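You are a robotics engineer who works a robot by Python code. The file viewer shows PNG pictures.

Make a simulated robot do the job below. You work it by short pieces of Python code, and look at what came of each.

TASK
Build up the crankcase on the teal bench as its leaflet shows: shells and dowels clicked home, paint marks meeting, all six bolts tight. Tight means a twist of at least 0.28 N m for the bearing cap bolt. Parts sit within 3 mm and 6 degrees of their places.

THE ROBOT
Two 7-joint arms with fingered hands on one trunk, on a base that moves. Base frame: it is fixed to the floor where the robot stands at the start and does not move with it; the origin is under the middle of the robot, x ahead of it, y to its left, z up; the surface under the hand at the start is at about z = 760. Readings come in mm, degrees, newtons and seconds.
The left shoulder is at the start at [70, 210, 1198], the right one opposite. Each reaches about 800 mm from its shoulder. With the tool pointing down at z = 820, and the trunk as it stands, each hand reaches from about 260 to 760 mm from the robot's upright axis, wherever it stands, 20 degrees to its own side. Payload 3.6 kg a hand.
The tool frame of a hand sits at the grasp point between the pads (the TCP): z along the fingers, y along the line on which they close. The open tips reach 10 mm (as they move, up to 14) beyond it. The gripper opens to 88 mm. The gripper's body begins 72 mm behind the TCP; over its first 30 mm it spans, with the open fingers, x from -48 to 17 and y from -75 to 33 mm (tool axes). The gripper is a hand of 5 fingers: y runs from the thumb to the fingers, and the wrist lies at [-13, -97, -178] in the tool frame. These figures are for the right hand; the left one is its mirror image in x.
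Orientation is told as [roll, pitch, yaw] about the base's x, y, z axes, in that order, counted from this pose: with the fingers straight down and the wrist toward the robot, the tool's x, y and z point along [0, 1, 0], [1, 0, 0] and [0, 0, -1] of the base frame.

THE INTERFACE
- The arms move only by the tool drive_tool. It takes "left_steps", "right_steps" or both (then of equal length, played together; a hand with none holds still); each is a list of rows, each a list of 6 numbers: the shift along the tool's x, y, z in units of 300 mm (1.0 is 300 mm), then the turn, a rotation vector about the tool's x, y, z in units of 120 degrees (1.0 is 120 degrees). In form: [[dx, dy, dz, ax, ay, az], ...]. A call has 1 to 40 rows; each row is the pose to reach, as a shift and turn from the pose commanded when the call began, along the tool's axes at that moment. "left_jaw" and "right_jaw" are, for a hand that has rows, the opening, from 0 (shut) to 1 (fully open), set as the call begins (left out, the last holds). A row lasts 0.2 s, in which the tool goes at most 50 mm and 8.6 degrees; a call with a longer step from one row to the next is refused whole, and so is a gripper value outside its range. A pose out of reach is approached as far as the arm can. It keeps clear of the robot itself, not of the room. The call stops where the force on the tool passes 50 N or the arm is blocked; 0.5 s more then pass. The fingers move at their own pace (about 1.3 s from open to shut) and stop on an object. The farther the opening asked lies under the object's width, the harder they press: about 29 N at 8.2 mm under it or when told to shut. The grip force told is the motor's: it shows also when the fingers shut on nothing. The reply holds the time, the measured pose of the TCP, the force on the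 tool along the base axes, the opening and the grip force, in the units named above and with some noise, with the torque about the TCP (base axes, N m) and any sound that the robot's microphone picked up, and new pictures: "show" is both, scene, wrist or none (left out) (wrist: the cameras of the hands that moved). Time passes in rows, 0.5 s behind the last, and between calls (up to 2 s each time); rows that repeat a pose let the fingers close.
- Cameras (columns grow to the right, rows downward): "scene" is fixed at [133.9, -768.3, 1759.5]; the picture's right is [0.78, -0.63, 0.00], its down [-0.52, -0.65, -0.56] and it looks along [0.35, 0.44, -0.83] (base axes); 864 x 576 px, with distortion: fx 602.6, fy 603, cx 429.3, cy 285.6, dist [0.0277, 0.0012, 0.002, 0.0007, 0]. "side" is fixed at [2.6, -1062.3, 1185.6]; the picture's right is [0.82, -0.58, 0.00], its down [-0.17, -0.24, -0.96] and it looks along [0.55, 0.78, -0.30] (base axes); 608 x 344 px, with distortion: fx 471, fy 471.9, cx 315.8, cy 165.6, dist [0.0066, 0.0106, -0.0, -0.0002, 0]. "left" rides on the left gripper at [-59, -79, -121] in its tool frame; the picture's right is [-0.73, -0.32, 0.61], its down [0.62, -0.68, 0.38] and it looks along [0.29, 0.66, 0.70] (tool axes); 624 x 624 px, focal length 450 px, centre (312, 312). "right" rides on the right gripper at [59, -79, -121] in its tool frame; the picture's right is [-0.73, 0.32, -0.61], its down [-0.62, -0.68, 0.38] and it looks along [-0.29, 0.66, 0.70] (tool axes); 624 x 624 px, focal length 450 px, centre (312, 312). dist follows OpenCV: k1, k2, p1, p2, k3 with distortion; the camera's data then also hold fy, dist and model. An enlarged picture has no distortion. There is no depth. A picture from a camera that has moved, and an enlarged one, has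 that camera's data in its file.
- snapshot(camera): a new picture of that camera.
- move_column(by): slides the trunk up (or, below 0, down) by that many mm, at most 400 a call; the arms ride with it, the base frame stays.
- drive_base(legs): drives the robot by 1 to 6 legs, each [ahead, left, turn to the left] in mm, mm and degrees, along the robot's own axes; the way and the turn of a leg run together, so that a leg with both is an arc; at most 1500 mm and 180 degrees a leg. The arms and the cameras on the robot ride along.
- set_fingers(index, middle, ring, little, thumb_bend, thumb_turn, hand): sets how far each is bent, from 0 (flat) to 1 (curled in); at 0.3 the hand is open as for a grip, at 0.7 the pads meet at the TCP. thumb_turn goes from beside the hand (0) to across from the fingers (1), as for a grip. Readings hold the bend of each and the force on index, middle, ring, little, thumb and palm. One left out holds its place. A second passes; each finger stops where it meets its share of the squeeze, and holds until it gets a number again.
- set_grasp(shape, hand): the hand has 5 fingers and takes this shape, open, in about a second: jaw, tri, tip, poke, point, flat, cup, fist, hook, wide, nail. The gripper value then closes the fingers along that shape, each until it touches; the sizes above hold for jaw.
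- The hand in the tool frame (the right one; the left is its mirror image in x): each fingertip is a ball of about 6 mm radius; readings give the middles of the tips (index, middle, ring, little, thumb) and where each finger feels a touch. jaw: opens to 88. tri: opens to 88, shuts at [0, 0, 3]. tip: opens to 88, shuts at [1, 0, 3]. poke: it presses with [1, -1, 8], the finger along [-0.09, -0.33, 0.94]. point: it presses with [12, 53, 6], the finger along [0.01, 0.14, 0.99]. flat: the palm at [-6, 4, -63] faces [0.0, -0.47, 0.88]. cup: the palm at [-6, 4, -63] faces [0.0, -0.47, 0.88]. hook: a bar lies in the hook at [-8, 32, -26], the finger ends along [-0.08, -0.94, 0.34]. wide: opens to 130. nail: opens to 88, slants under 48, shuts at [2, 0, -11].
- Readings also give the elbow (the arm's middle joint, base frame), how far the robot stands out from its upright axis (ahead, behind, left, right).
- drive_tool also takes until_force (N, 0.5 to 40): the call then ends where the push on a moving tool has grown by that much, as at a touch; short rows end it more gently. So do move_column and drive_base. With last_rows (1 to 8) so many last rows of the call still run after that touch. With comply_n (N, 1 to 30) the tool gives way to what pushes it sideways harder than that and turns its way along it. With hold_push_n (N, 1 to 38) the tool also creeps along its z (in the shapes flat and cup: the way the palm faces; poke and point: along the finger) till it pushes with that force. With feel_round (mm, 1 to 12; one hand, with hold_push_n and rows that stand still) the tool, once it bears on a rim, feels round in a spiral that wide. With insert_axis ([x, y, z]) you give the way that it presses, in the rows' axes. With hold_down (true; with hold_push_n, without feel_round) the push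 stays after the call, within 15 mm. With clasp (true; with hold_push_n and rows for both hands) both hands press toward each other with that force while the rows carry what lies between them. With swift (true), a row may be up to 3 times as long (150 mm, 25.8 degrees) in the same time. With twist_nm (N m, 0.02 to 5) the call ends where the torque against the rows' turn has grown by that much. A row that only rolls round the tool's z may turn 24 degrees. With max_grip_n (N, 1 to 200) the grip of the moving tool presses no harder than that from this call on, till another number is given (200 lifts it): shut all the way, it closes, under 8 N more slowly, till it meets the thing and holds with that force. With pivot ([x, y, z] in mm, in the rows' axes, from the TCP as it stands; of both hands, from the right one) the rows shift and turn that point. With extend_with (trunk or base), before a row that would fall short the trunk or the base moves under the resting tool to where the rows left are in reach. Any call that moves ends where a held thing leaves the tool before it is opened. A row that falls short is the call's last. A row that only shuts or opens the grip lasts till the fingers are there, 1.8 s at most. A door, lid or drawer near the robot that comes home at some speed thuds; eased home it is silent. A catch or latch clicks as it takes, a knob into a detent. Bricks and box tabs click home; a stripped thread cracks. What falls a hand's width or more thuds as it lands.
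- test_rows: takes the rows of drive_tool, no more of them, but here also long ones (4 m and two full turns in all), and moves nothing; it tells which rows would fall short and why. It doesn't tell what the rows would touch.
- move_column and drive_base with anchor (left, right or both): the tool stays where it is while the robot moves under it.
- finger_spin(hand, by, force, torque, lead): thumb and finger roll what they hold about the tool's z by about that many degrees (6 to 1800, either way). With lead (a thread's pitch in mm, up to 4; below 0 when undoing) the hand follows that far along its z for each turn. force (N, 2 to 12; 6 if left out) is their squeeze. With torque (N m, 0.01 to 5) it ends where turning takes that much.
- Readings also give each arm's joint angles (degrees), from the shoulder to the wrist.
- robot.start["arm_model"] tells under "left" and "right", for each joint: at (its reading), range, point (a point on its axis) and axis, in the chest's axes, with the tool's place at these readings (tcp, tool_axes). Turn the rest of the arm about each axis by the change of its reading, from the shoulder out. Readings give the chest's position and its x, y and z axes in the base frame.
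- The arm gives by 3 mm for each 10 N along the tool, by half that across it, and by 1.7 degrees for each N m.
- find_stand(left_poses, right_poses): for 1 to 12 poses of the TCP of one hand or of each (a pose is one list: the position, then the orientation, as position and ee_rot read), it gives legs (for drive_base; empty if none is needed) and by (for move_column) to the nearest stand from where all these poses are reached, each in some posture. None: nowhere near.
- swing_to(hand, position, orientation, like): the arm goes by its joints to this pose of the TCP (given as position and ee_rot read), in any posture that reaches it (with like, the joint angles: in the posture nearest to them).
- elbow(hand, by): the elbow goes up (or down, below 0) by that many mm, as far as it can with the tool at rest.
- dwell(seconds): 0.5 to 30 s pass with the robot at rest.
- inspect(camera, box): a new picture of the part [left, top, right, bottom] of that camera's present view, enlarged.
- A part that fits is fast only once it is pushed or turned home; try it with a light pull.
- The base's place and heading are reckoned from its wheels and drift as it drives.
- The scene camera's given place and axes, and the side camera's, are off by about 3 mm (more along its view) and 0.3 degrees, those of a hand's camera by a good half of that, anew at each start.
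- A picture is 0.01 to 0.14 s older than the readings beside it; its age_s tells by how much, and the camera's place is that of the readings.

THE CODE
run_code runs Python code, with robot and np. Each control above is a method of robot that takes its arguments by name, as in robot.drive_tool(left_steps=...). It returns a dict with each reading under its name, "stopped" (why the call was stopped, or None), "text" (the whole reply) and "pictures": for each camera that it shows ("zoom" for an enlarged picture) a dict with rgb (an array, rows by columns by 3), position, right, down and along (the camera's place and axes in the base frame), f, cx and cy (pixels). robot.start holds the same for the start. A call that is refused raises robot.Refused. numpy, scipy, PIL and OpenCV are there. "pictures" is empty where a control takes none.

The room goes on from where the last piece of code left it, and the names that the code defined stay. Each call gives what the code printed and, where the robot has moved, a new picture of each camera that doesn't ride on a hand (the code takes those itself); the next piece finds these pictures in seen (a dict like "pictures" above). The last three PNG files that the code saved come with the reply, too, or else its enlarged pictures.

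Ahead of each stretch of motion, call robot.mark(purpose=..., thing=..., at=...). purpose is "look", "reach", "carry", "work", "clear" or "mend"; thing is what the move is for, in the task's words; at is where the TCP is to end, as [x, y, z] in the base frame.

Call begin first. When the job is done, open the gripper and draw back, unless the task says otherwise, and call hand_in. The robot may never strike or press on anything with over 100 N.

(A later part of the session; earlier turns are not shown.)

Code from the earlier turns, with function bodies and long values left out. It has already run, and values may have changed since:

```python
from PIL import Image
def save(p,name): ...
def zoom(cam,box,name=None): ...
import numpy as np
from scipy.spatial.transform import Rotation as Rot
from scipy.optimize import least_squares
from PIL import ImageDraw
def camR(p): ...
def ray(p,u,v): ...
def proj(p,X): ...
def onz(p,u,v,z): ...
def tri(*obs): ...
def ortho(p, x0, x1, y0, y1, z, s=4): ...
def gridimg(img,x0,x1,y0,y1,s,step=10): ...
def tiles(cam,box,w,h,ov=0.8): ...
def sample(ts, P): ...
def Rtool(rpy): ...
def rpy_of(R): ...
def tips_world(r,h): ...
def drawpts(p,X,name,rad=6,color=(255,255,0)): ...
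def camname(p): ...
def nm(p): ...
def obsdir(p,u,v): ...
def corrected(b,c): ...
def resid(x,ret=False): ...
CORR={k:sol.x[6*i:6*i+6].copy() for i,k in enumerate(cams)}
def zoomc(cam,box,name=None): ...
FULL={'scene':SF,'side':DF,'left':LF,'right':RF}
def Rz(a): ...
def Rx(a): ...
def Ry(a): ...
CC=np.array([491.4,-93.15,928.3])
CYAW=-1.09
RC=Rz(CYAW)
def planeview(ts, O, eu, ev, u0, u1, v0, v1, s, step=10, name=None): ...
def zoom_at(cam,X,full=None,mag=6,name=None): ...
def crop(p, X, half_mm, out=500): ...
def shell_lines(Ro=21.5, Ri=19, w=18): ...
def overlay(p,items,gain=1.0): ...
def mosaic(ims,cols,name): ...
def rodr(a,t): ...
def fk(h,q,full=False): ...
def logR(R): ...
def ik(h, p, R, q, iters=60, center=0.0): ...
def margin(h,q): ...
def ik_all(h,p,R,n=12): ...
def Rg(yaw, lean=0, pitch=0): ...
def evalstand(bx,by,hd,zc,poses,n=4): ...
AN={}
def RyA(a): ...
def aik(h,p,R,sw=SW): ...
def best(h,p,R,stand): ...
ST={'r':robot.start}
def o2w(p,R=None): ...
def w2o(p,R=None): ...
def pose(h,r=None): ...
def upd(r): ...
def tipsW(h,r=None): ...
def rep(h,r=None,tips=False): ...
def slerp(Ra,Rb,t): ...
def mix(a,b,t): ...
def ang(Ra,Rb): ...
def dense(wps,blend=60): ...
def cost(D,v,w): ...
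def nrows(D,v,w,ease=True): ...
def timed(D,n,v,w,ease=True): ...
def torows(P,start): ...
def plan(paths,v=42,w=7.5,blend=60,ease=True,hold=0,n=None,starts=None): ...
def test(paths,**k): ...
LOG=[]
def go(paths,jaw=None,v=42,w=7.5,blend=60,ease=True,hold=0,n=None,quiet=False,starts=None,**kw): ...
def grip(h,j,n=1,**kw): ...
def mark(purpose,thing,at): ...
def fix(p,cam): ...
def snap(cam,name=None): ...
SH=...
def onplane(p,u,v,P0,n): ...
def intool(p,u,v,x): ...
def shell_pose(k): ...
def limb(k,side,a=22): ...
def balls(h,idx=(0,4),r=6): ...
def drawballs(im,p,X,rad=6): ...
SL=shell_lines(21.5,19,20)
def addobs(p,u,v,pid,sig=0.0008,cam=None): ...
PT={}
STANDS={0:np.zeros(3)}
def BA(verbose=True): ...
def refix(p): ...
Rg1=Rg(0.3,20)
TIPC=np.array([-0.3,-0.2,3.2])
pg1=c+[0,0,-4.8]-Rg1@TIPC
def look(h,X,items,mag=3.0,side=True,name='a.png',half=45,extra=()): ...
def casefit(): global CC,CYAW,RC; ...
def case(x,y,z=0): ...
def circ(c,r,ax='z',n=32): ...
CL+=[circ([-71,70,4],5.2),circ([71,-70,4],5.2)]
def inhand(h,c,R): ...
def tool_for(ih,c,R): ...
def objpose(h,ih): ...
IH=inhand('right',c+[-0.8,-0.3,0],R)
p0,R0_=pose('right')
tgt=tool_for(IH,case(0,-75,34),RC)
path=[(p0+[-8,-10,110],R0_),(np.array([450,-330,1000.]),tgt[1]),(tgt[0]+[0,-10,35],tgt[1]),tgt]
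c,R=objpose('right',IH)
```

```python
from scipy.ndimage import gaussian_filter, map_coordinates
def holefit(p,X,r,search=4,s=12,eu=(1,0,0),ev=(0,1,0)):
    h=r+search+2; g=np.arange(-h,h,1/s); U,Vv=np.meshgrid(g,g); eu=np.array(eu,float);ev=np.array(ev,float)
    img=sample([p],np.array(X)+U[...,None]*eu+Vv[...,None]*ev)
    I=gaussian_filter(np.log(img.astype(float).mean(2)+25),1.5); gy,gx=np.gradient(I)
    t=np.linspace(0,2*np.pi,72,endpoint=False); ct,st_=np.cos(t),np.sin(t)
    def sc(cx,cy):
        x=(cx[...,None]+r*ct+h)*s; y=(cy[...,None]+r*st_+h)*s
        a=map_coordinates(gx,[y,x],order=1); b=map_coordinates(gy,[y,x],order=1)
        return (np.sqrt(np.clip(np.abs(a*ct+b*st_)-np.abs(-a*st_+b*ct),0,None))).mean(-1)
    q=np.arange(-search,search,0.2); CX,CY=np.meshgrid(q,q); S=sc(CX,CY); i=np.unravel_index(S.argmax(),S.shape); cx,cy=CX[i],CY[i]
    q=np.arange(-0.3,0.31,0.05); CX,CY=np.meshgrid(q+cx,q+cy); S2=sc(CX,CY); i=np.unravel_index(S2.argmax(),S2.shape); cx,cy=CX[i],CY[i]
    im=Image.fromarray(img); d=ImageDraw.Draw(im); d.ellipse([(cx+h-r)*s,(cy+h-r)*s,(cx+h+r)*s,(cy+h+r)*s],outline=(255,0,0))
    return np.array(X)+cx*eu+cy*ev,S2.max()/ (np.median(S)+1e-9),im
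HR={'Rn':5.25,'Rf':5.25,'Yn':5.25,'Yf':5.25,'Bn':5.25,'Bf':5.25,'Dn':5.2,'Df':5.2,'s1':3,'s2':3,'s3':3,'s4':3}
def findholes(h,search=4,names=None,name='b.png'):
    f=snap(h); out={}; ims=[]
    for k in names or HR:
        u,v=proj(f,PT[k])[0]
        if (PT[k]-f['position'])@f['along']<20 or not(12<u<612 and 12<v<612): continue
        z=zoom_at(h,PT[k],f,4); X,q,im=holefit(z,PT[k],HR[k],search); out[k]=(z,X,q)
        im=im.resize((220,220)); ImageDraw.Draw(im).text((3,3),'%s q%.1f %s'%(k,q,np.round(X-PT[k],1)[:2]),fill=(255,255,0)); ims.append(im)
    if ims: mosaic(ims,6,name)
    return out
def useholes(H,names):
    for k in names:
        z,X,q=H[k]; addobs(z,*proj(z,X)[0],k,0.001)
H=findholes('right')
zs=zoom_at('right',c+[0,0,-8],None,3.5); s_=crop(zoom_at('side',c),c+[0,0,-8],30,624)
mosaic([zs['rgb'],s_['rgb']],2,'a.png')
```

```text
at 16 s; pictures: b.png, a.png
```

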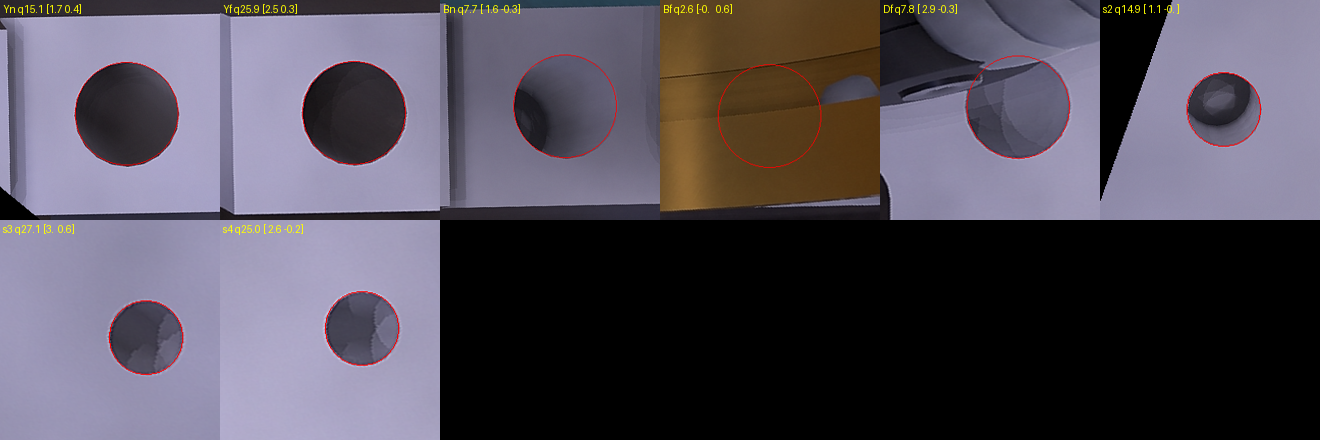

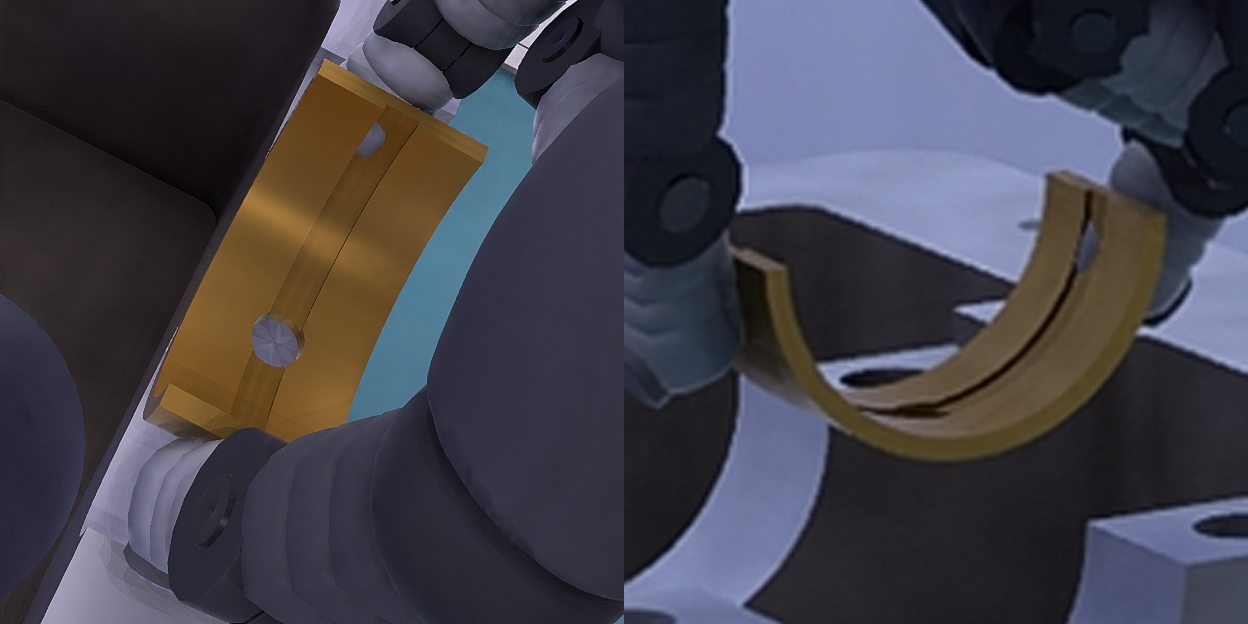

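```python
useholes(H,['Yn','Yf','Bn','Df','s2','s3','s4']); BA(); casefit()
def fitpose(obs,c0,R0,prior=(3,5),verbose=True):
    # obs: (pic,u,v,modelpoint)
    def f(x):
        R=Rot.from_rotvec(np.radians(x[3:])).as_matrix()@R0; r=[]
        for p,u,v,m in obs:
            X=c0+x[:3]+R@np.array(m,float); d=(X-p['position'])@p['along']
            r+=list((proj(p,X)[0]-[u,v])*d/p['f']/0.2)
        return np.concatenate([r,x[:3]/prior[0],x[3:]/prior[1]])
    s=least_squares(f,np.zeros(6),loss='soft_l1'); x=s.x
    c=c0+x[:3]; R=Rot.from_rotvec(np.radians(x[3:])).as_matrix()@R0
    if verbose: print('fit',c,Rot.from_matrix(R).as_euler('xyz',degrees=True),'d',x,'res',np.round(np.linalg.norm(f(x)[:-6].reshape(-1,2),axis=1)*0.2,2))
    return c,R
def refix(p):
    q=dict(p); pos,R=corrected(p['raw'],CORR[p['cam']])
    if p['cam'] in('left','right'):
        S=STANDS[p.get('stand',0)]; Q=Rz(S[2]); pos=Q@pos+[S[0],S[1],0]; R=R@Q.T
    q['position']=pos; q['right'],q['down'],q['along']=R; return q
zs=refix(zs); s_=refix(s_)
for k in FULL: FULL[k]=refix(FULL[k])
c1_,R1_=fitpose([(zs,325,59,(21.5,10,0)),(zs,488,149,(21.5,-10,0)),(zs,317,70,(19,10,0)),(zs,482,164,(19,-10,0)),(zs,169,383,(-19,10,0)),(zs,157,405,(-21.5,10,0)),(zs,277,339,(0,0,-20))],c,R)
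c2_,R2_=fitpose([(zs,325,59,(21.5,10,0)),(zs,488,149,(21.5,-10,0)),(zs,317,70,(19,10,0)),(zs,482,164,(19,-10,0)),(zs,169,383,(-19,10,0)),(zs,157,405,(-21.5,10,0)),
 (s_,422,173,(19,10,0)),(s_,543,213,(21.5,-10,0)),(s_,161,265,(-19,-10,0)),(s_,144,268,(-21.5,-10,0))],c,R)
print(RC.T@(c2_-CC), tipsW('right')[[0,4]])
```

```text
CORR {'scene': array([ 1.21, -2.41, -4.25, -0.49, -0.37, -0.06]), 'side': array([-0.01, -0.74, -1.07, -0.03, -0.06,  0.22]), 'left': array([-1.2 , -2.5 , -0.25, -0.08,  0.1 , -0.03]), 'right': array([-2.01,  0.8 , -2.88, -0.17, -0.29, -0.13])} 
STANDS {0: array([0., 0., 0.])} mean shift [ 0.54 -1.92  0.23] rms 0.17
worst [('g1b', 'right', 0, np.float64(1.18)), ('lix', 'scene', 0, np.float64(0.93)), ('lth', 'side', 0, np.float64(0.71)), ('g1a', 'right', 0, np.float64(0.54)), ('Yf', 'side', 0, np.float64(0.51)), ('rth', 'scene', 0, np.float64(0.47))]
case [492.98 -94.05 928.34] -1.22
fit [ 490.76 -168.87  962.74] [ 1.67 -1.58 -1.55] d [-0.24 -0.46  0.64  1.53 -1.71 -0.63] res [0.07 0.26 0.58 0.05 0.11 0.07 0.06]
fit [ 490.44 -168.81  963.53] [ 1.44 -0.45 -1.58] d [-0.57 -0.41  1.43  1.32 -0.58 -0.67] res [0.04 0.24 0.58 0.06 0.29 0.15 0.2  0.17 0.25 0.41]
[ -0.95 -74.8   35.19] [[ 512.93 -167.73  956.56]
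 [ 463.34 -166.26  956.5 ]]
at 16 s; pictures: none, as the robot has not moved
```

```python
IH=inhand('right',c2_,R2_)
tgt=tool_for(IH,case(0,-75,14.5),RC)
go({'right':[tgt]},v=8,until_force=2.5)
print(tipsW('right')[[0,4]]-CC)
grip('right',52/88)
c,R=case(0,-75,0),RC
V=look('right',c+[0,0,-8],[(SL,c,R)],mag=3,half=40,side=('side',))
```

```text
t=18.3 right p=[ 493.4 -168.   940.4] rpy=[18.7  0.5 -0.5] F=[ 0.  -0.5  0.7] T=[-0.01  0.04 -0.01] w=36.5 g=5.8 ff=[5.9, 0.0, 0.0, 0.0, 6.8, 0.0] q=[-59.7, 131.4, 33.5, 122.9, 35.5, -32.0, 113.7] stop=stopped in row 5 (right hand): the force on the tool changed by as much as was asked; the commanded pose now lies on the row's line, as far along as the tool got chestz=1197.2
   >> right joints allow a turn about the tool's z of: [70.0, -100.0]
   >> stopped in row 5 (right hand): the force on the tool changed by as much as was asked; the commanded pose now lies on the row's line, as far along as the tool got
   err [1.49 0.72 1.71] 0.36 rows 5
[[ 22.3  -73.15   8.93]
 [-27.29 -72.11   9.47]]
t=19.9 right p=[ 493.  -167.6  940.6] rpy=[18.7  0.5 -0.5] F=[-0.1  0.4  1. ] T=[0.   0.   0.04] w=53.2 g=0.1 ff=[0.0, 0.0, 0.1, 0.0, 0.1, 0.1] q=[-59.7, 131.4, 33.6, 123.1, 35.4, -32.2, 113.8] stop=None chestz=1197.1
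  tips [[-0.2, 32.2, 2.4], [-7.4, -3.3, -39.8], [-21.5, -6.3, -48.5], [-31.1, -7.2, -54.8], [-0.2, -32.8, 2.0]] bend [0.46, 0.93, 0.96, 0.98, 0.45, 1.0]
   >> right joints allow a turn about the tool's z of: [70.0, -100.0]
at 20 s; pictures: scene, side, a.png
```

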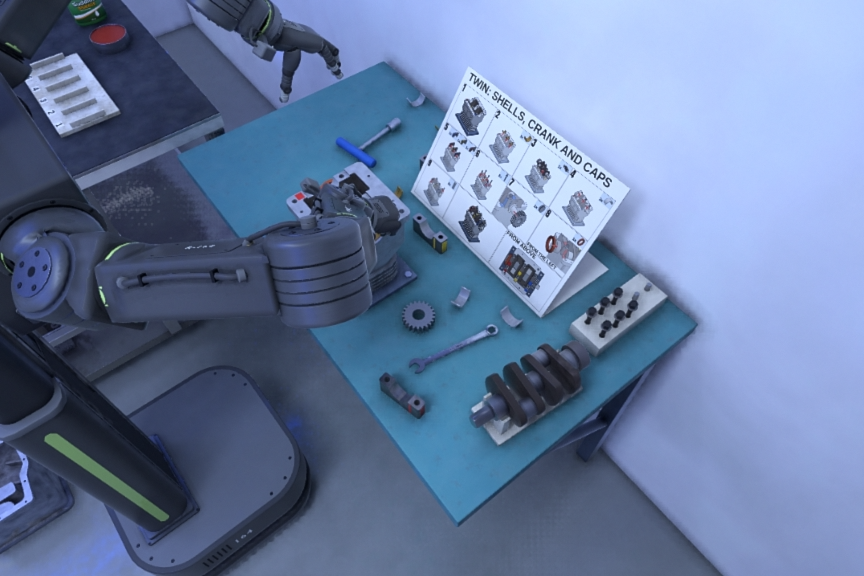

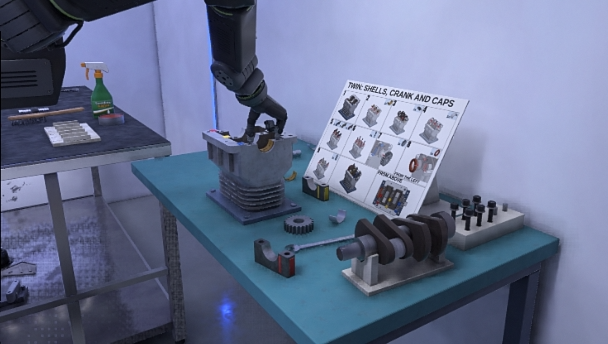

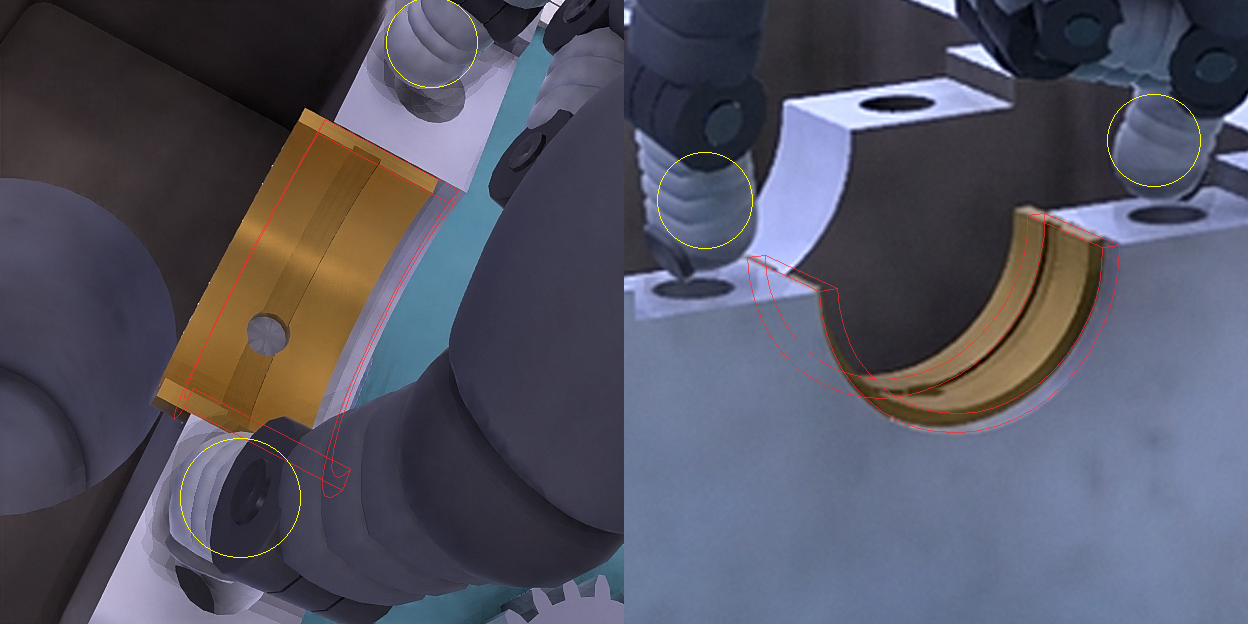

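```python
CMD={}
def go(paths,jaw=None,v=42,w=7.5,blend=60,ease=True,hold=0,n=None,quiet=False,ref='meas',**kw):
    starts={h:(o2w(*CMD[h]) if (ref=='cmd' and h in CMD) else pose(h)) for h in paths}
    P,rows=plan(paths,v,w,blend,ease,hold,n,starts)
    for h,j in (jaw or {}).items(): kw[h+'_jaw']=float(j)
    c0={h:CMD.get(h,w2o(*pose(h))) for h in paths}
    r=upd(robot.drive_tool(**rows,**kw)); LOG.append(r['text'])
    for h in paths:
        row=np.array(rows[h+'_steps'][-1]); pc,Rc=c0[h]
        CMD[h]=(pc+Rc@row[:3]*300,Rc@Rot.from_rotvec(np.radians(row[3:]*120)).as_matrix())
        if r.get('stopped') or 'hold_push_n' in kw or 'comply_n' in kw: CMD[h]=w2o(*pose(h))
        if not quiet:
            rep(h); p,R=pose(h); print('   err',p-P[h][-1][0],round(ang(R,P[h][-1][1]),2),'meas-cmd',p-o2w(CMD[h][0]),round(ang(R,o2w(*CMD[h])[1]),2),'rows',len(P[h]))
    return r
def rel(h,d,**k):
    p,R=pose(h); return go({h:[(p+np.array(d,float),R)]},**k)
def rep(h,r=None,tips=False):
    r=r or ST['r']; p,R=pose(h,r)
    print(f"t={r['clock']:.1f} {h} p={p} rpy={rpy_of(R)} F={np.array(r[h+'_force'])} T={np.array(r[h+'_torque'])} w={r[h+'_gripper_width']} g={r[h+'_finger_force']} ff={r[h+'_finger forces']} q={r[h+'_joint angles']} cz={r['chest position'][2]}")
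    if tips: print('  tips',r[h+'_fingertips'],'bend',r[h+'_bend'])
    known=('clock','left_','right_','trunk travel','robot x','stands out','chest ','left joints allow','right joints allow')
    for l in r['text'].split('\n'):
        if l.strip() and not l.startswith(known): print('   >>',l)
def tipsC(h,idx=(0,4)): return (tipsW(h)[list(idx)]-CC)@RC
mark('work','lower shell',case(0,-75,6))
rel('right',[0,0,1.5],jaw={'right':19/88},n=4,ease=False); print(tipsC('right'))
rel('right',[0,0,-10],v=2,ease=False,until_force=3); print(tipsC('right'))
rel('right',[0,-3,0],n=3,ease=False); print(tipsC('right'))
V=look('right',c+[0,0,-8],[(SL,c,R)],mag=3,half=40,side=('side',))
```

```text
t=21.9 right p=[ 493.1 -168.2  942.3] rpy=[18.7  0.5 -0.5] F=[-0.2  0.   0.3] T=[-0.03  0.    0.01] w=18.2 g=0.1 ff=[0.0, 0.0, 0.1, 0.0, 0.0, 0.1] q=[-59.2, 131.2, 33.2, 123.1, 35.8, -31.9, 113.4] cz=1197.1
   err [ 0.1 -0.6  0.2] 0.0 meas-cmd [ 0.1 -0.6  0.2] 0.0 rows 4
[[ 17.96 -72.93  10.88]
 [-14.03 -74.19  11.51]]
t=23.8 right p=[ 492.8 -168.4  935.9] rpy=[18.7  0.5 -0.5] F=[-2.   0.1  0.9] T=[ 0.01  0.03 -0.01] w=18.2 g=0.1 ff=[1.8, 0.0, 0.0, 0.1, 0.6, 0.0] q=[-60.9, 131.1, 33.9, 122.6, 34.5, -32.2, 114.0] cz=1197.1
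   >> stopped in row 6 (right hand): the force on the tool changed by as much as was asked; the commanded pose now lies on the row's line, as far along as the tool got
   err [-0.3 -0.2  3.6] 0.0 meas-cmd [0. 0. 0.] 0.0 rows 6
[[ 15.66 -73.54   4.37]
 [-13.43 -72.9    6.34]]
t=25.0 right p=[ 491.8 -169.9  935.6] rpy=[18.7  0.5 -0.5] F=[-0.6  0.3  2.7] T=[ 0.02 -0.04 -0.01] w=19.8 g=5.5 ff=[2.8, 0.0, 0.0, 0.0, 1.8, 0.0] q=[-60.5, 130.7, 33.5, 122.8, 34.5, -31.9, 113.6] cz=1197.2
   err [-1.   1.5 -0.3] 0.0 meas-cmd [-1.   1.5 -0.3] 0.0 rows 3
[[ 15.69 -74.77   3.53]
 [-14.42 -73.57   5.06]]
at 25 s; pictures: scene, side, a.png
```

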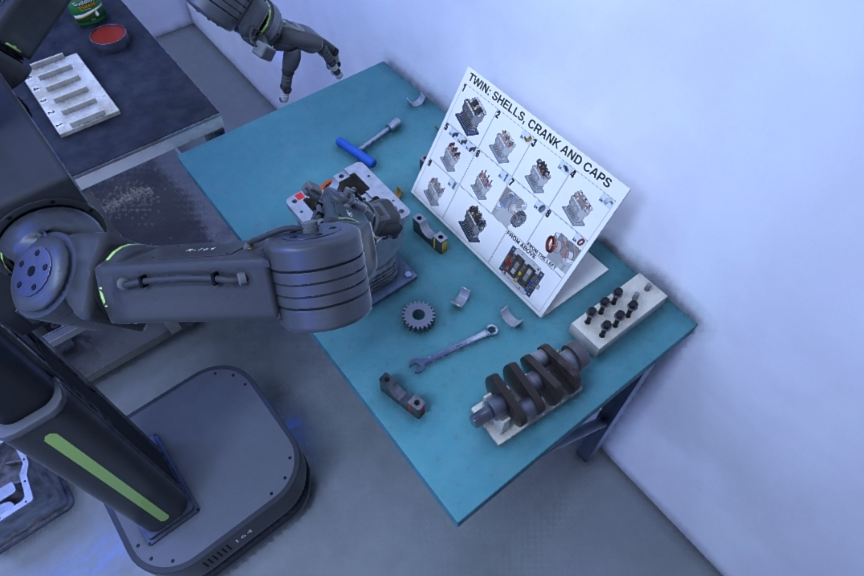

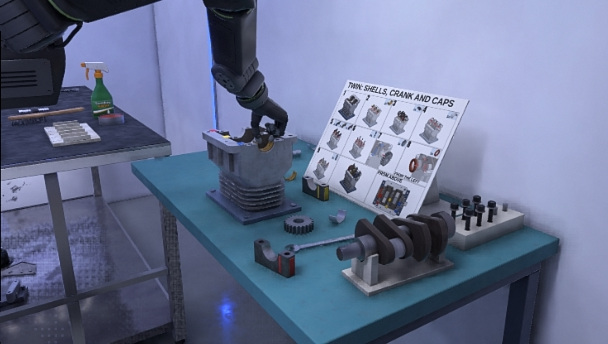

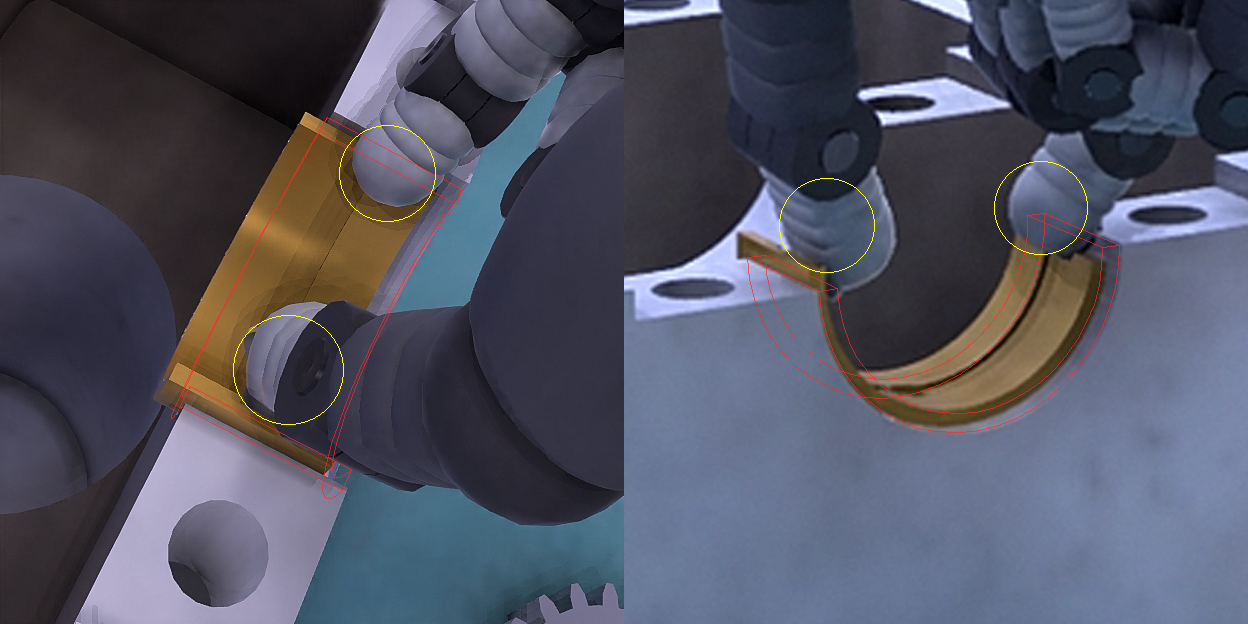

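```python
p,R_=pose('right')
go({'right':[(p+[-0.5,1.0,6],R_),(p+[-0.8,2.0,6.5],R_)]},jaw={'right':25/88},n=3,ease=False); print(tipsC('right'))
rel('right',[0,0,-7],v=1.5,ease=False,until_force=4); print(tipsC('right'))
V=look('right',c+[0,0,-8],[(SL,c,R)],mag=3,half=40,side=('side',))
```

```text
t=26.1 right p=[ 492.7 -169.3  942.2] rpy=[18.7  0.5 -0.5] F=[-0.5 -0.2  0.1] T=[-0.01 -0.02 -0.01] w=24.3 g=0.1 ff=[0.1, 0.0, 0.1, 0.0, 0.2, 0.2] q=[-59.2, 130.9, 33.2, 123.3, 35.7, -32.0, 113.2] cz=1197.1
   err [ 1.7 -1.4  0.1] 0.0 meas-cmd [ 0.7  0.1 -0.2] 0.0 rows 3
[[ 18.99 -74.41  11.91]
 [-17.6  -75.56  11.47]]
t=27.7 right p=[ 492.5 -170.   939.6] rpy=[18.7  0.5 -0.5] F=[ 0.5 -0.1  0.6] T=[ 0.   -0.01  0.  ] w=22.4 g=0.1 ff=[1.2, 0.0, 0.0, 0.0, 0.5, 0.1] q=[-59.9, 130.8, 33.5, 123.0, 35.2, -32.1, 113.4] cz=1197.1
   >> stopped in row 5 (right hand): the force on the tool changed by as much as was asked; the commanded pose now lies on the row's line, as far along as the tool got
   err [-0.2 -0.7  4.4] 0.0 meas-cmd [0. 0. 0.] 0.0 rows 5
[[ 17.89 -74.42   7.55]
 [-17.91 -74.18   8.62]]
at 28 s; pictures: scene, side, a.png
```

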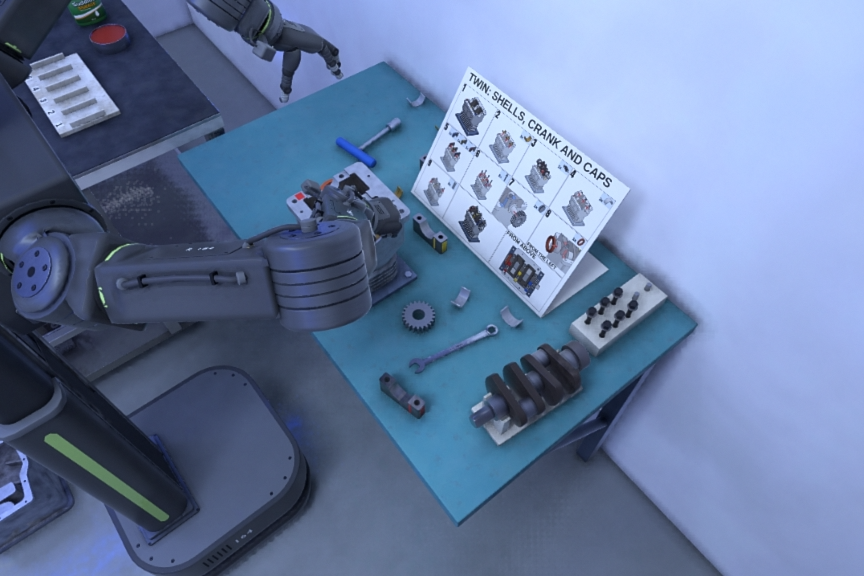

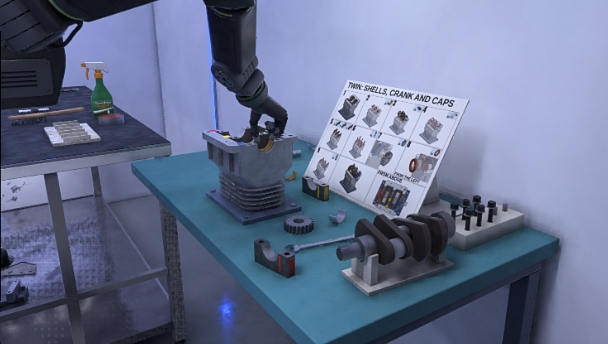

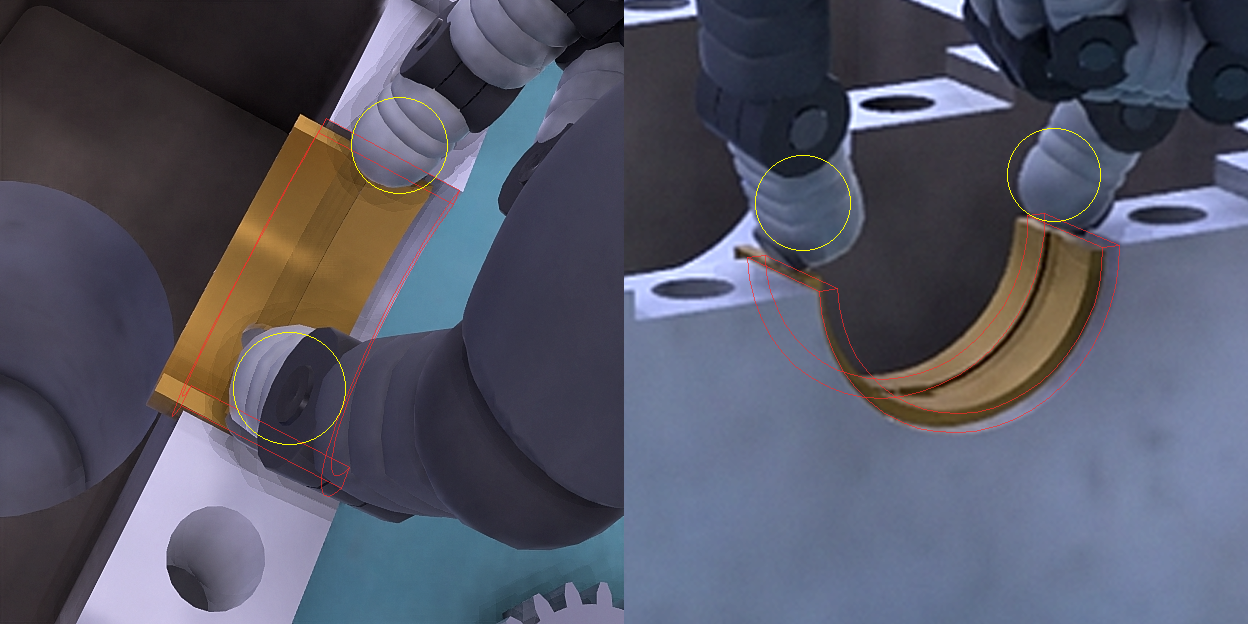

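```python
rel('right',[0,0,4],n=1,ease=False,quiet=True)
upd(robot.set_grasp(shape='poke',hand='right')); rep('right',tips=True); print(tipsC('right',range(5)))
t0=tipsW('right')[0]; d=case(0,-72.5,-16)-t0
p,R_=pose('right')
go({'right':[(p+d*[1,1,0.5],R_),(p+d,R_)]},v=5,blend=5,until_force=3); print(tipsC('right',range(5)))
V=look('right',c+[0,0,-8],[(SL,c,R)],mag=3,half=40,side=('side',))
```

```text
t=30.2 right p=[ 491.9 -169.4  943. ] rpy=[18.5  0.4 -0.7] F=[-0.9 -0.4 -0.3] T=[ 0.02 -0.01  0.  ] w=0.0 g=0.0 ff=[0.1, 0.1, 0.1, 0.0, 0.0, 0.0] q=[-58.9, 130.7, 33.3, 123.8, 35.9, -32.5, 113.2] cz=1196.6
  tips [[2.7, 6.6, 3.7], [-7.7, -3.1, -37.7], [-20.8, -5.1, -42.7], [-32.2, -7.2, -45.9], [10.4, 2.2, -32.2]] bend [0.67, 0.92, 0.92, 0.92, 1.0, 0.93]
[[   7.07  -71.56   11.96]
 [  -2.17  -94.65   47.99]
 [  -4.04 -108.67   48.59]
 [  -6.04 -120.52   48.02]
 [   2.96  -75.69   48.48]]
t=32.4 right p=[ 485.1 -169.8  918.7] rpy=[18.5  0.5 -0.7] F=[ 0.2  0.  -0.6] T=[-0.03 -0.01 -0.02] w=0.0 g=0.0 ff=[0.2, 0.0, 0.1, 0.0, 0.0, 0.0] q=[-63.3, 130.9, 33.3, 123.4, 28.5, -33.2, 118.4] cz=1195.9
   >> stopped in row 8 (right hand): the force on the tool changed by as much as was asked; the commanded pose now lies on the row's line, as far along as the tool got
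   err [0.29 0.39 3.66] 0.1 meas-cmd [0. 0. 0.] 0.0 rows 8
[[  -7.39  -73.92  -10.54]
 [  -8.98  -96.33   25.53]
 [ -11.73 -110.02   28.26]
 [ -13.31 -121.99   29.97]
 [  -8.72  -81.31   24.44]]
at 32 s; pictures: scene, side, a.png
```

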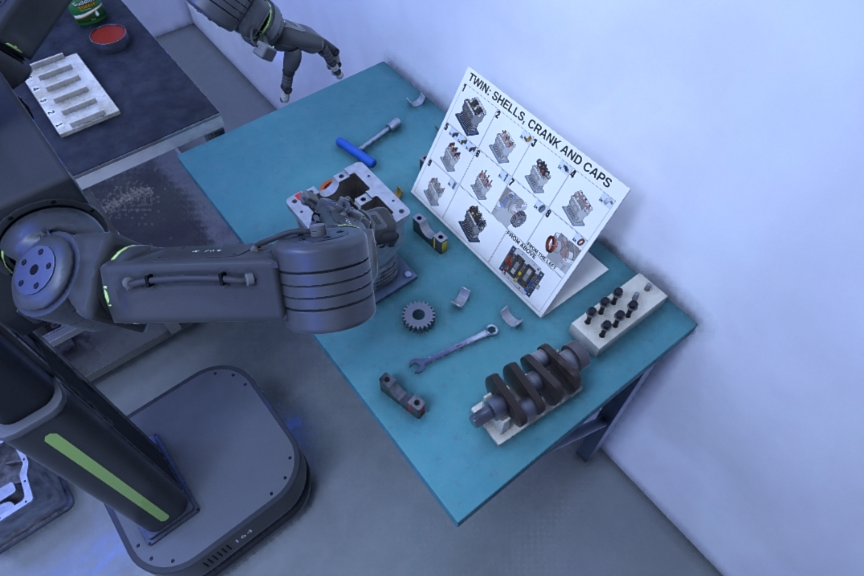

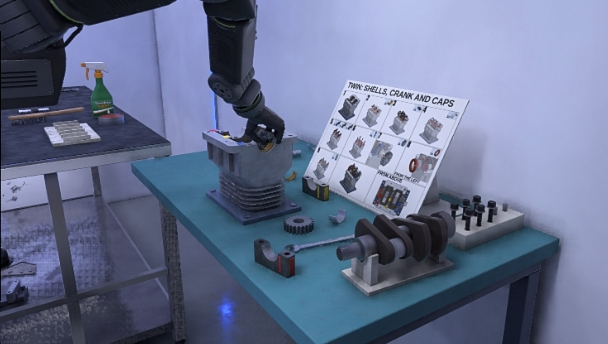

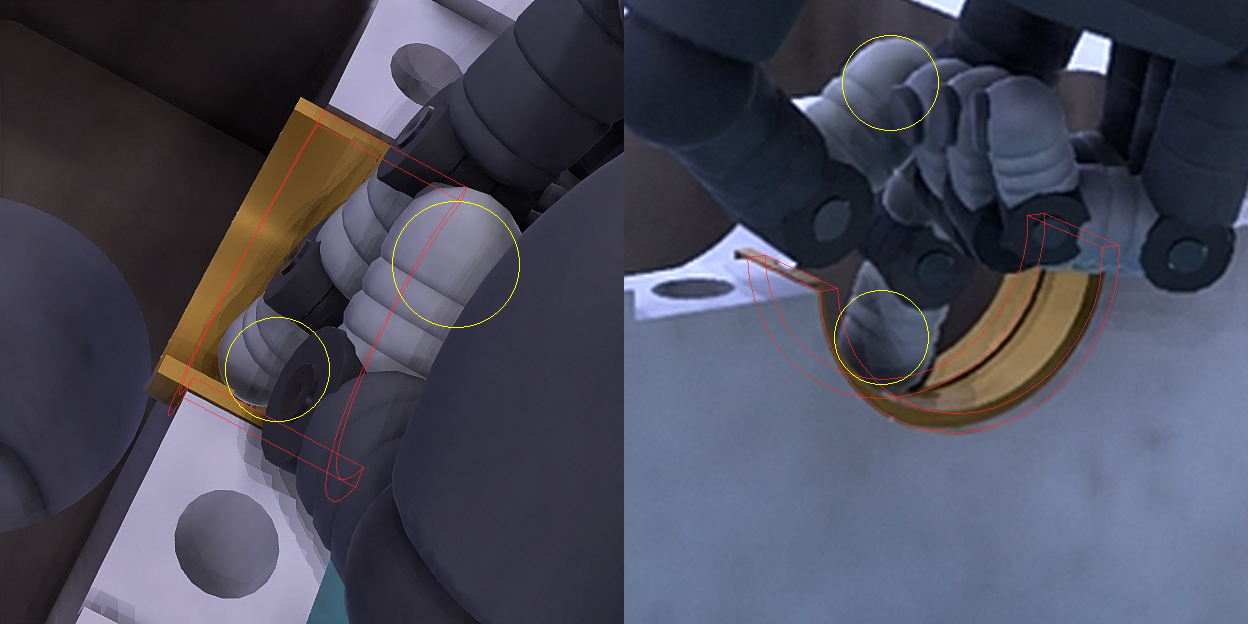

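```python
p,R_=pose('right')
go({'right':[(p+[6.5,1,0],R_),(p+[6.5,1,-7],R_)]},v=2.5,blend=2,ease=False,until_force=5); print(tipsC('right',[0]))
rel('right',[0,-4,-0.8],n=3,ease=False,hold=1); print(tipsC('right',[0]))
V=look('right',c+[0,0,-8],[(SL,c,R)],mag=3,half=40,side=('side',))
```

```text
t=34.1 right p=[ 491.2 -168.3  918.3] rpy=[18.5  0.5 -0.7] F=[-1.7 -0.2  1.5] T=[-0.02 -0.02 -0.03] w=0.0 g=0.1 ff=[1.5, 0.0, 0.0, 0.0, 0.1, 0.0] q=[-63.5, 131.8, 33.6, 122.1, 29.4, -32.5, 118.2] cz=1195.9
   >> stopped in row 6 (right hand): the force on the tool changed by as much as was asked; the commanded pose now lies on the row's line, as far along as the tool got
   err [-0.4  0.5  6.6] 0.0 meas-cmd [0. 0. 0.] 0.0 rows 6
[[  0.36 -71.92 -11.68]]
t=35.5 right p=[ 490.7 -174.8  918.2] rpy=[18.5  0.5 -0.7] F=[ 0.9 -0.3 -0.2] T=[ 0.02 -0.01  0.01] w=0.0 g=0.1 ff=[0.0, 0.1, 0.0, 0.0, 0.0, 0.1] q=[-63.3, 131.2, 33.0, 122.0, 29.2, -32.0, 117.8] cz=1196.0
   >> heard: snap
   err [-0.5 -2.5  0.7] 0.0 meas-cmd [-0.5 -2.5  0.7] 0.0 rows 4
[[ -4.39 -77.49 -10.26]]
at 36 s; pictures: scene, side, a.png
```

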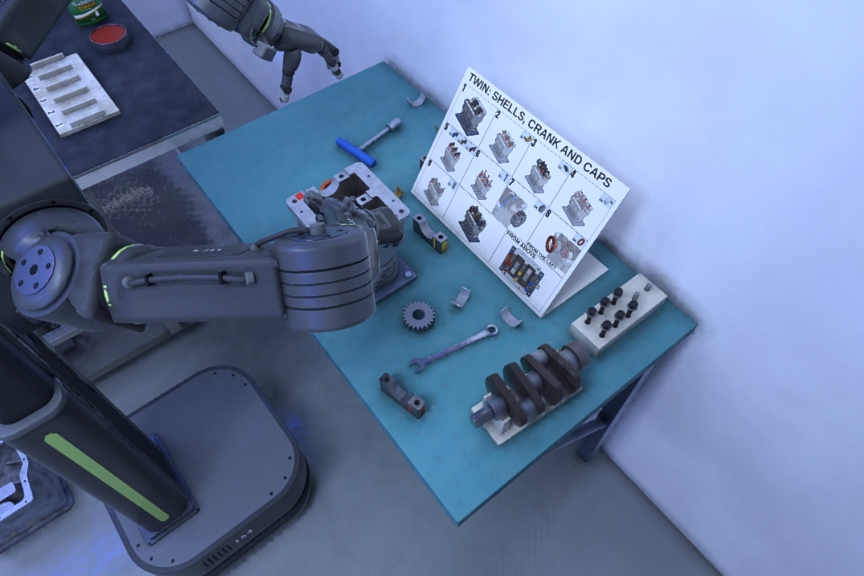

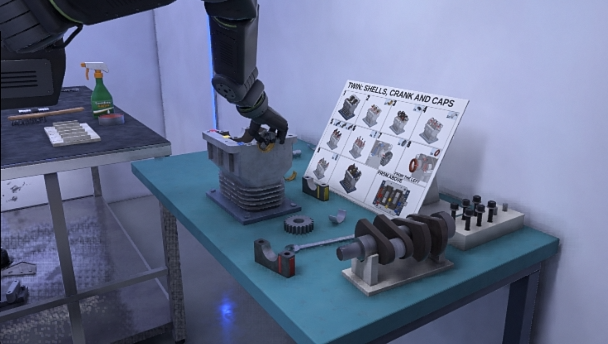

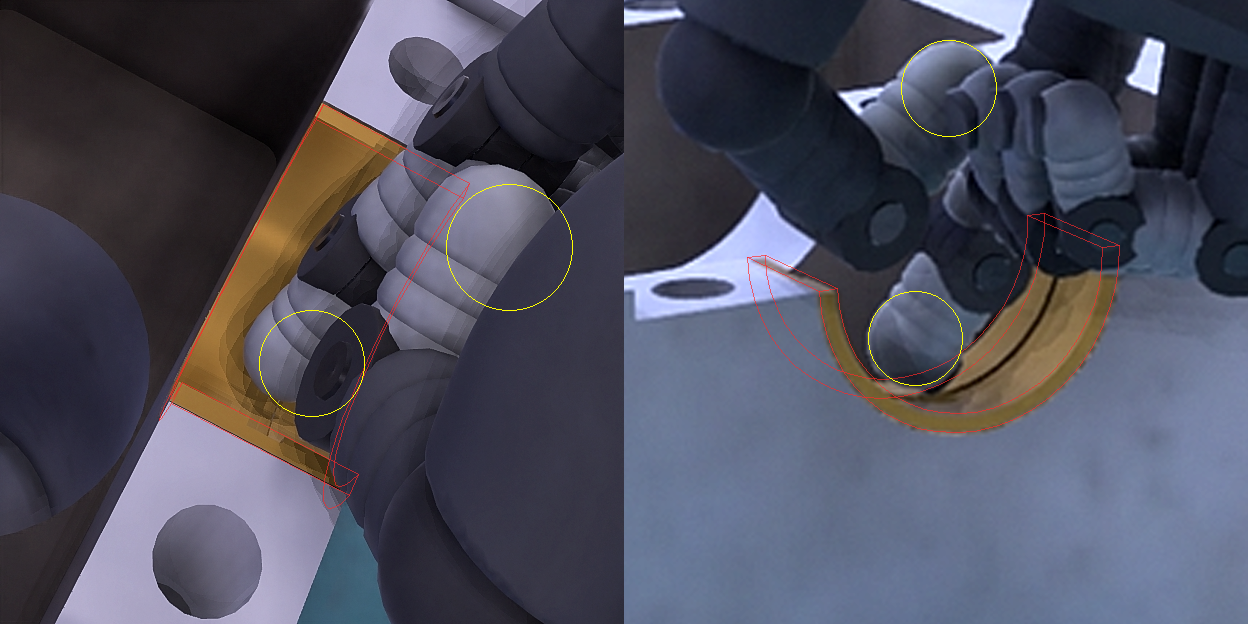

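```python
w1=zoomc('scene',[590,420,734,516],'a.png'); w2=zoomc('scene',[625,270,769,366],'b.png'); w3=zoomc('scene',[150,10,294,106],'c.png')
def best2(h,p,R,stand):
    bx,by,hd,zc=stand; Rh=Rz(hd)
    r=aik(h,Rh.T@(np.array(p,float)-[bx,by,zc]),Rh.T@R)
    if r is None: return -30,None,999,None
    Q,mg,El,d=r; ok=((El[:,1]*AN[h]['sg']>190)|(El[:,0]>230))&(El[:,2]+zc>880)
    m=np.where(ok[None],mg,-30); i=np.unravel_index(m.argmax(),m.shape)
    return m[i],Q[i],d,Rh@El[i[1]]+[bx,by,zc]
poses=[('left','G2',[657,3,777],Rg(-6,-40)),('left','redput',[493,-19,940],Rg(-1,-40)),('left','redpoke',[493,-19,920],Rg(-1,-30)),
('left','G3',[889,102,777],Rg(-5.6,-20,-4)),('left','midput',[493,-94,940],Rg(-1,-20,-4)),('left','midhi',[493,-94,1000],Rg(-1,-20,-4)),
('left','S3',[897,226,777],Rg(-9,45,-5)),('left','flipa',[600,300,772],Rg(0,-40)),('left','flipb',[600,300,772],Rg(0,48)),('left','S3put',[493,-19,940],Rg(-1,0)),('left','S3hi',[493,-19,1000],Rg(-1,0)),
('left','blue',[803,28,790],Rg(4)),('right','crank',[553,-533,850],Rg(-5)),('right','crankput',[491,-93,953],Rg(89)),('right','crankhi',[491,-93,1030],Rg(89))]
res=[]
for bx in(90,120,150,180):
  for by in(-40,0,40,80,120):
    for hd in(-20,-10,0,10):
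      for zc in(1000,1050,1100,1150,1200):
        ms=np.array([best2(h,p,R,(bx,by,hd,zc))[0] for h,n,p,R in poses]); res.append((ms.min(),bx,by,hd,zc,ms))
res.sort(key=lambda r:-r[0]); print([n for h,n,p,R in poses])
for r in res[:12]: print(r[1:5],r[5].astype(int))
```

```text
['G2', 'redput', 'redpoke', 'G3', 'midput', 'midhi', 'S3', 'flipa', 'flipb', 'S3put', 'S3hi', 'blue', 'crank', 'crankput', 'crankhi']
(150, 120, -20, 1200) [45  3  6 40 10 13 28 34  6 13 16 28 44 30 27]
(180, 120, -10, 1200) [44  6  9 34  4  7 22 32  3  6  9 25 48 15 14]
(180, 80, 10, 1000) [38  8 11 16 10 14 12 20  1 14  5  9 24  5 14]
(180, 120, -20, 1200) [41  0  4 55  7 10 25 30  4  9 14 24 47 23 22]
(180, 80, -10, 1200) [46  0  4 40  6 10 27 36  8  9 13 27 54 13 11]
(150, 120, 0, 1000) [40 11 16 23 12 14 17 16  0 13  7 13 35 19 12]
(180, 40, 10, 1000) [35  2  5 23 17 20 19 24  0 17 14 16 22  3 13]
(180, 120, 0, 1000) [34  8 12 32 10 14 17 10  0 11  1 16 35 13 12]
(90, 0, -10, 1000) [35 -1  0 20 14 19 30 35  1 14 12 27 31 28 20]
(180, 0, 10, 1000) [32 -2  0 28 15 21 24 28 -1 16 14 22 23  3 13]
(180, 80, 0, 1000) [29  1  5 39 16 15 18 13 -2 12  9 21 35 11 16]
(150, 80, -20, 1200) [43 -2  0 44 11 12 30 37 11 11  9 27 50 28 27]
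at 36 s; pictures: a.png, b.png, c.png
```

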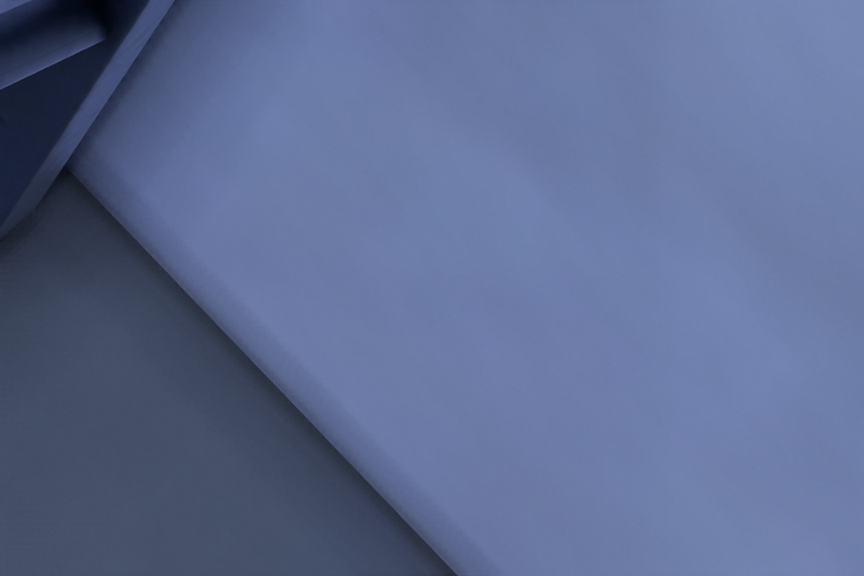

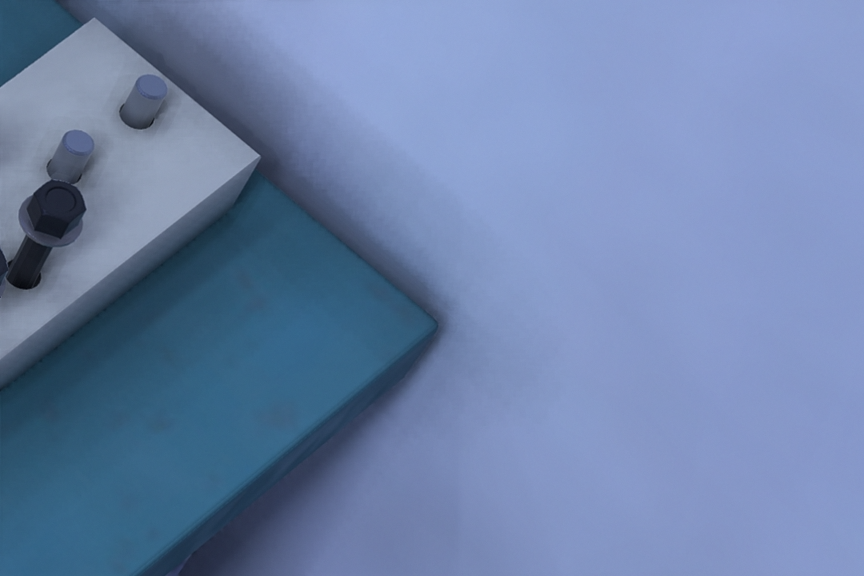

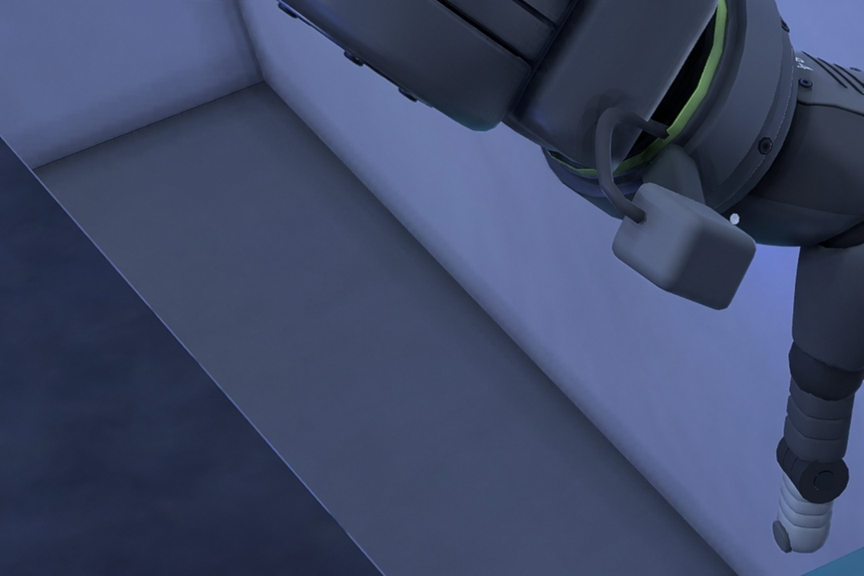

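```python
W_=[onz(w1,68,170,0),onz(w1,457,575,0),onz(w3,263,81,0),onz(w3,738,575,0)]
print(np.array(W_)); k=np.polyfit([w[1] for w in W_],[w[0] for w in W_],1); print('wall x at y=100,226,-535',np.polyval(k,[100,226,-535]),np.degrees(-k[0]))
WALL=k
print('bench corner',onz(w2,438,322,758.3))
SF=FULL['scene'];DF=FULL['side']
print('side table corner',tri((SF,222,114),(DF,170,146)), onz(SF,72,178,760))
ch=zoomc('side',[0,0,160,120],'a.png')
```

```text
[[ 935.01 -606.83    0.  ]
 [ 930.35 -853.29    0.  ]
 [ 990.27 2154.92    0.  ]
 [ 975.12 1357.28    0.  ]]
wall x at y=100,226,-535 [949.41 951.93 936.67] -1.1492782843289793
bench corner [ 923.06 -628.41  758.3 ]
side table corner (array([487.54, 472.02, 779.58]), [3.05, 3.05]) [127.13 507.35 760.  ]
at 36 s; pictures: a.png
```

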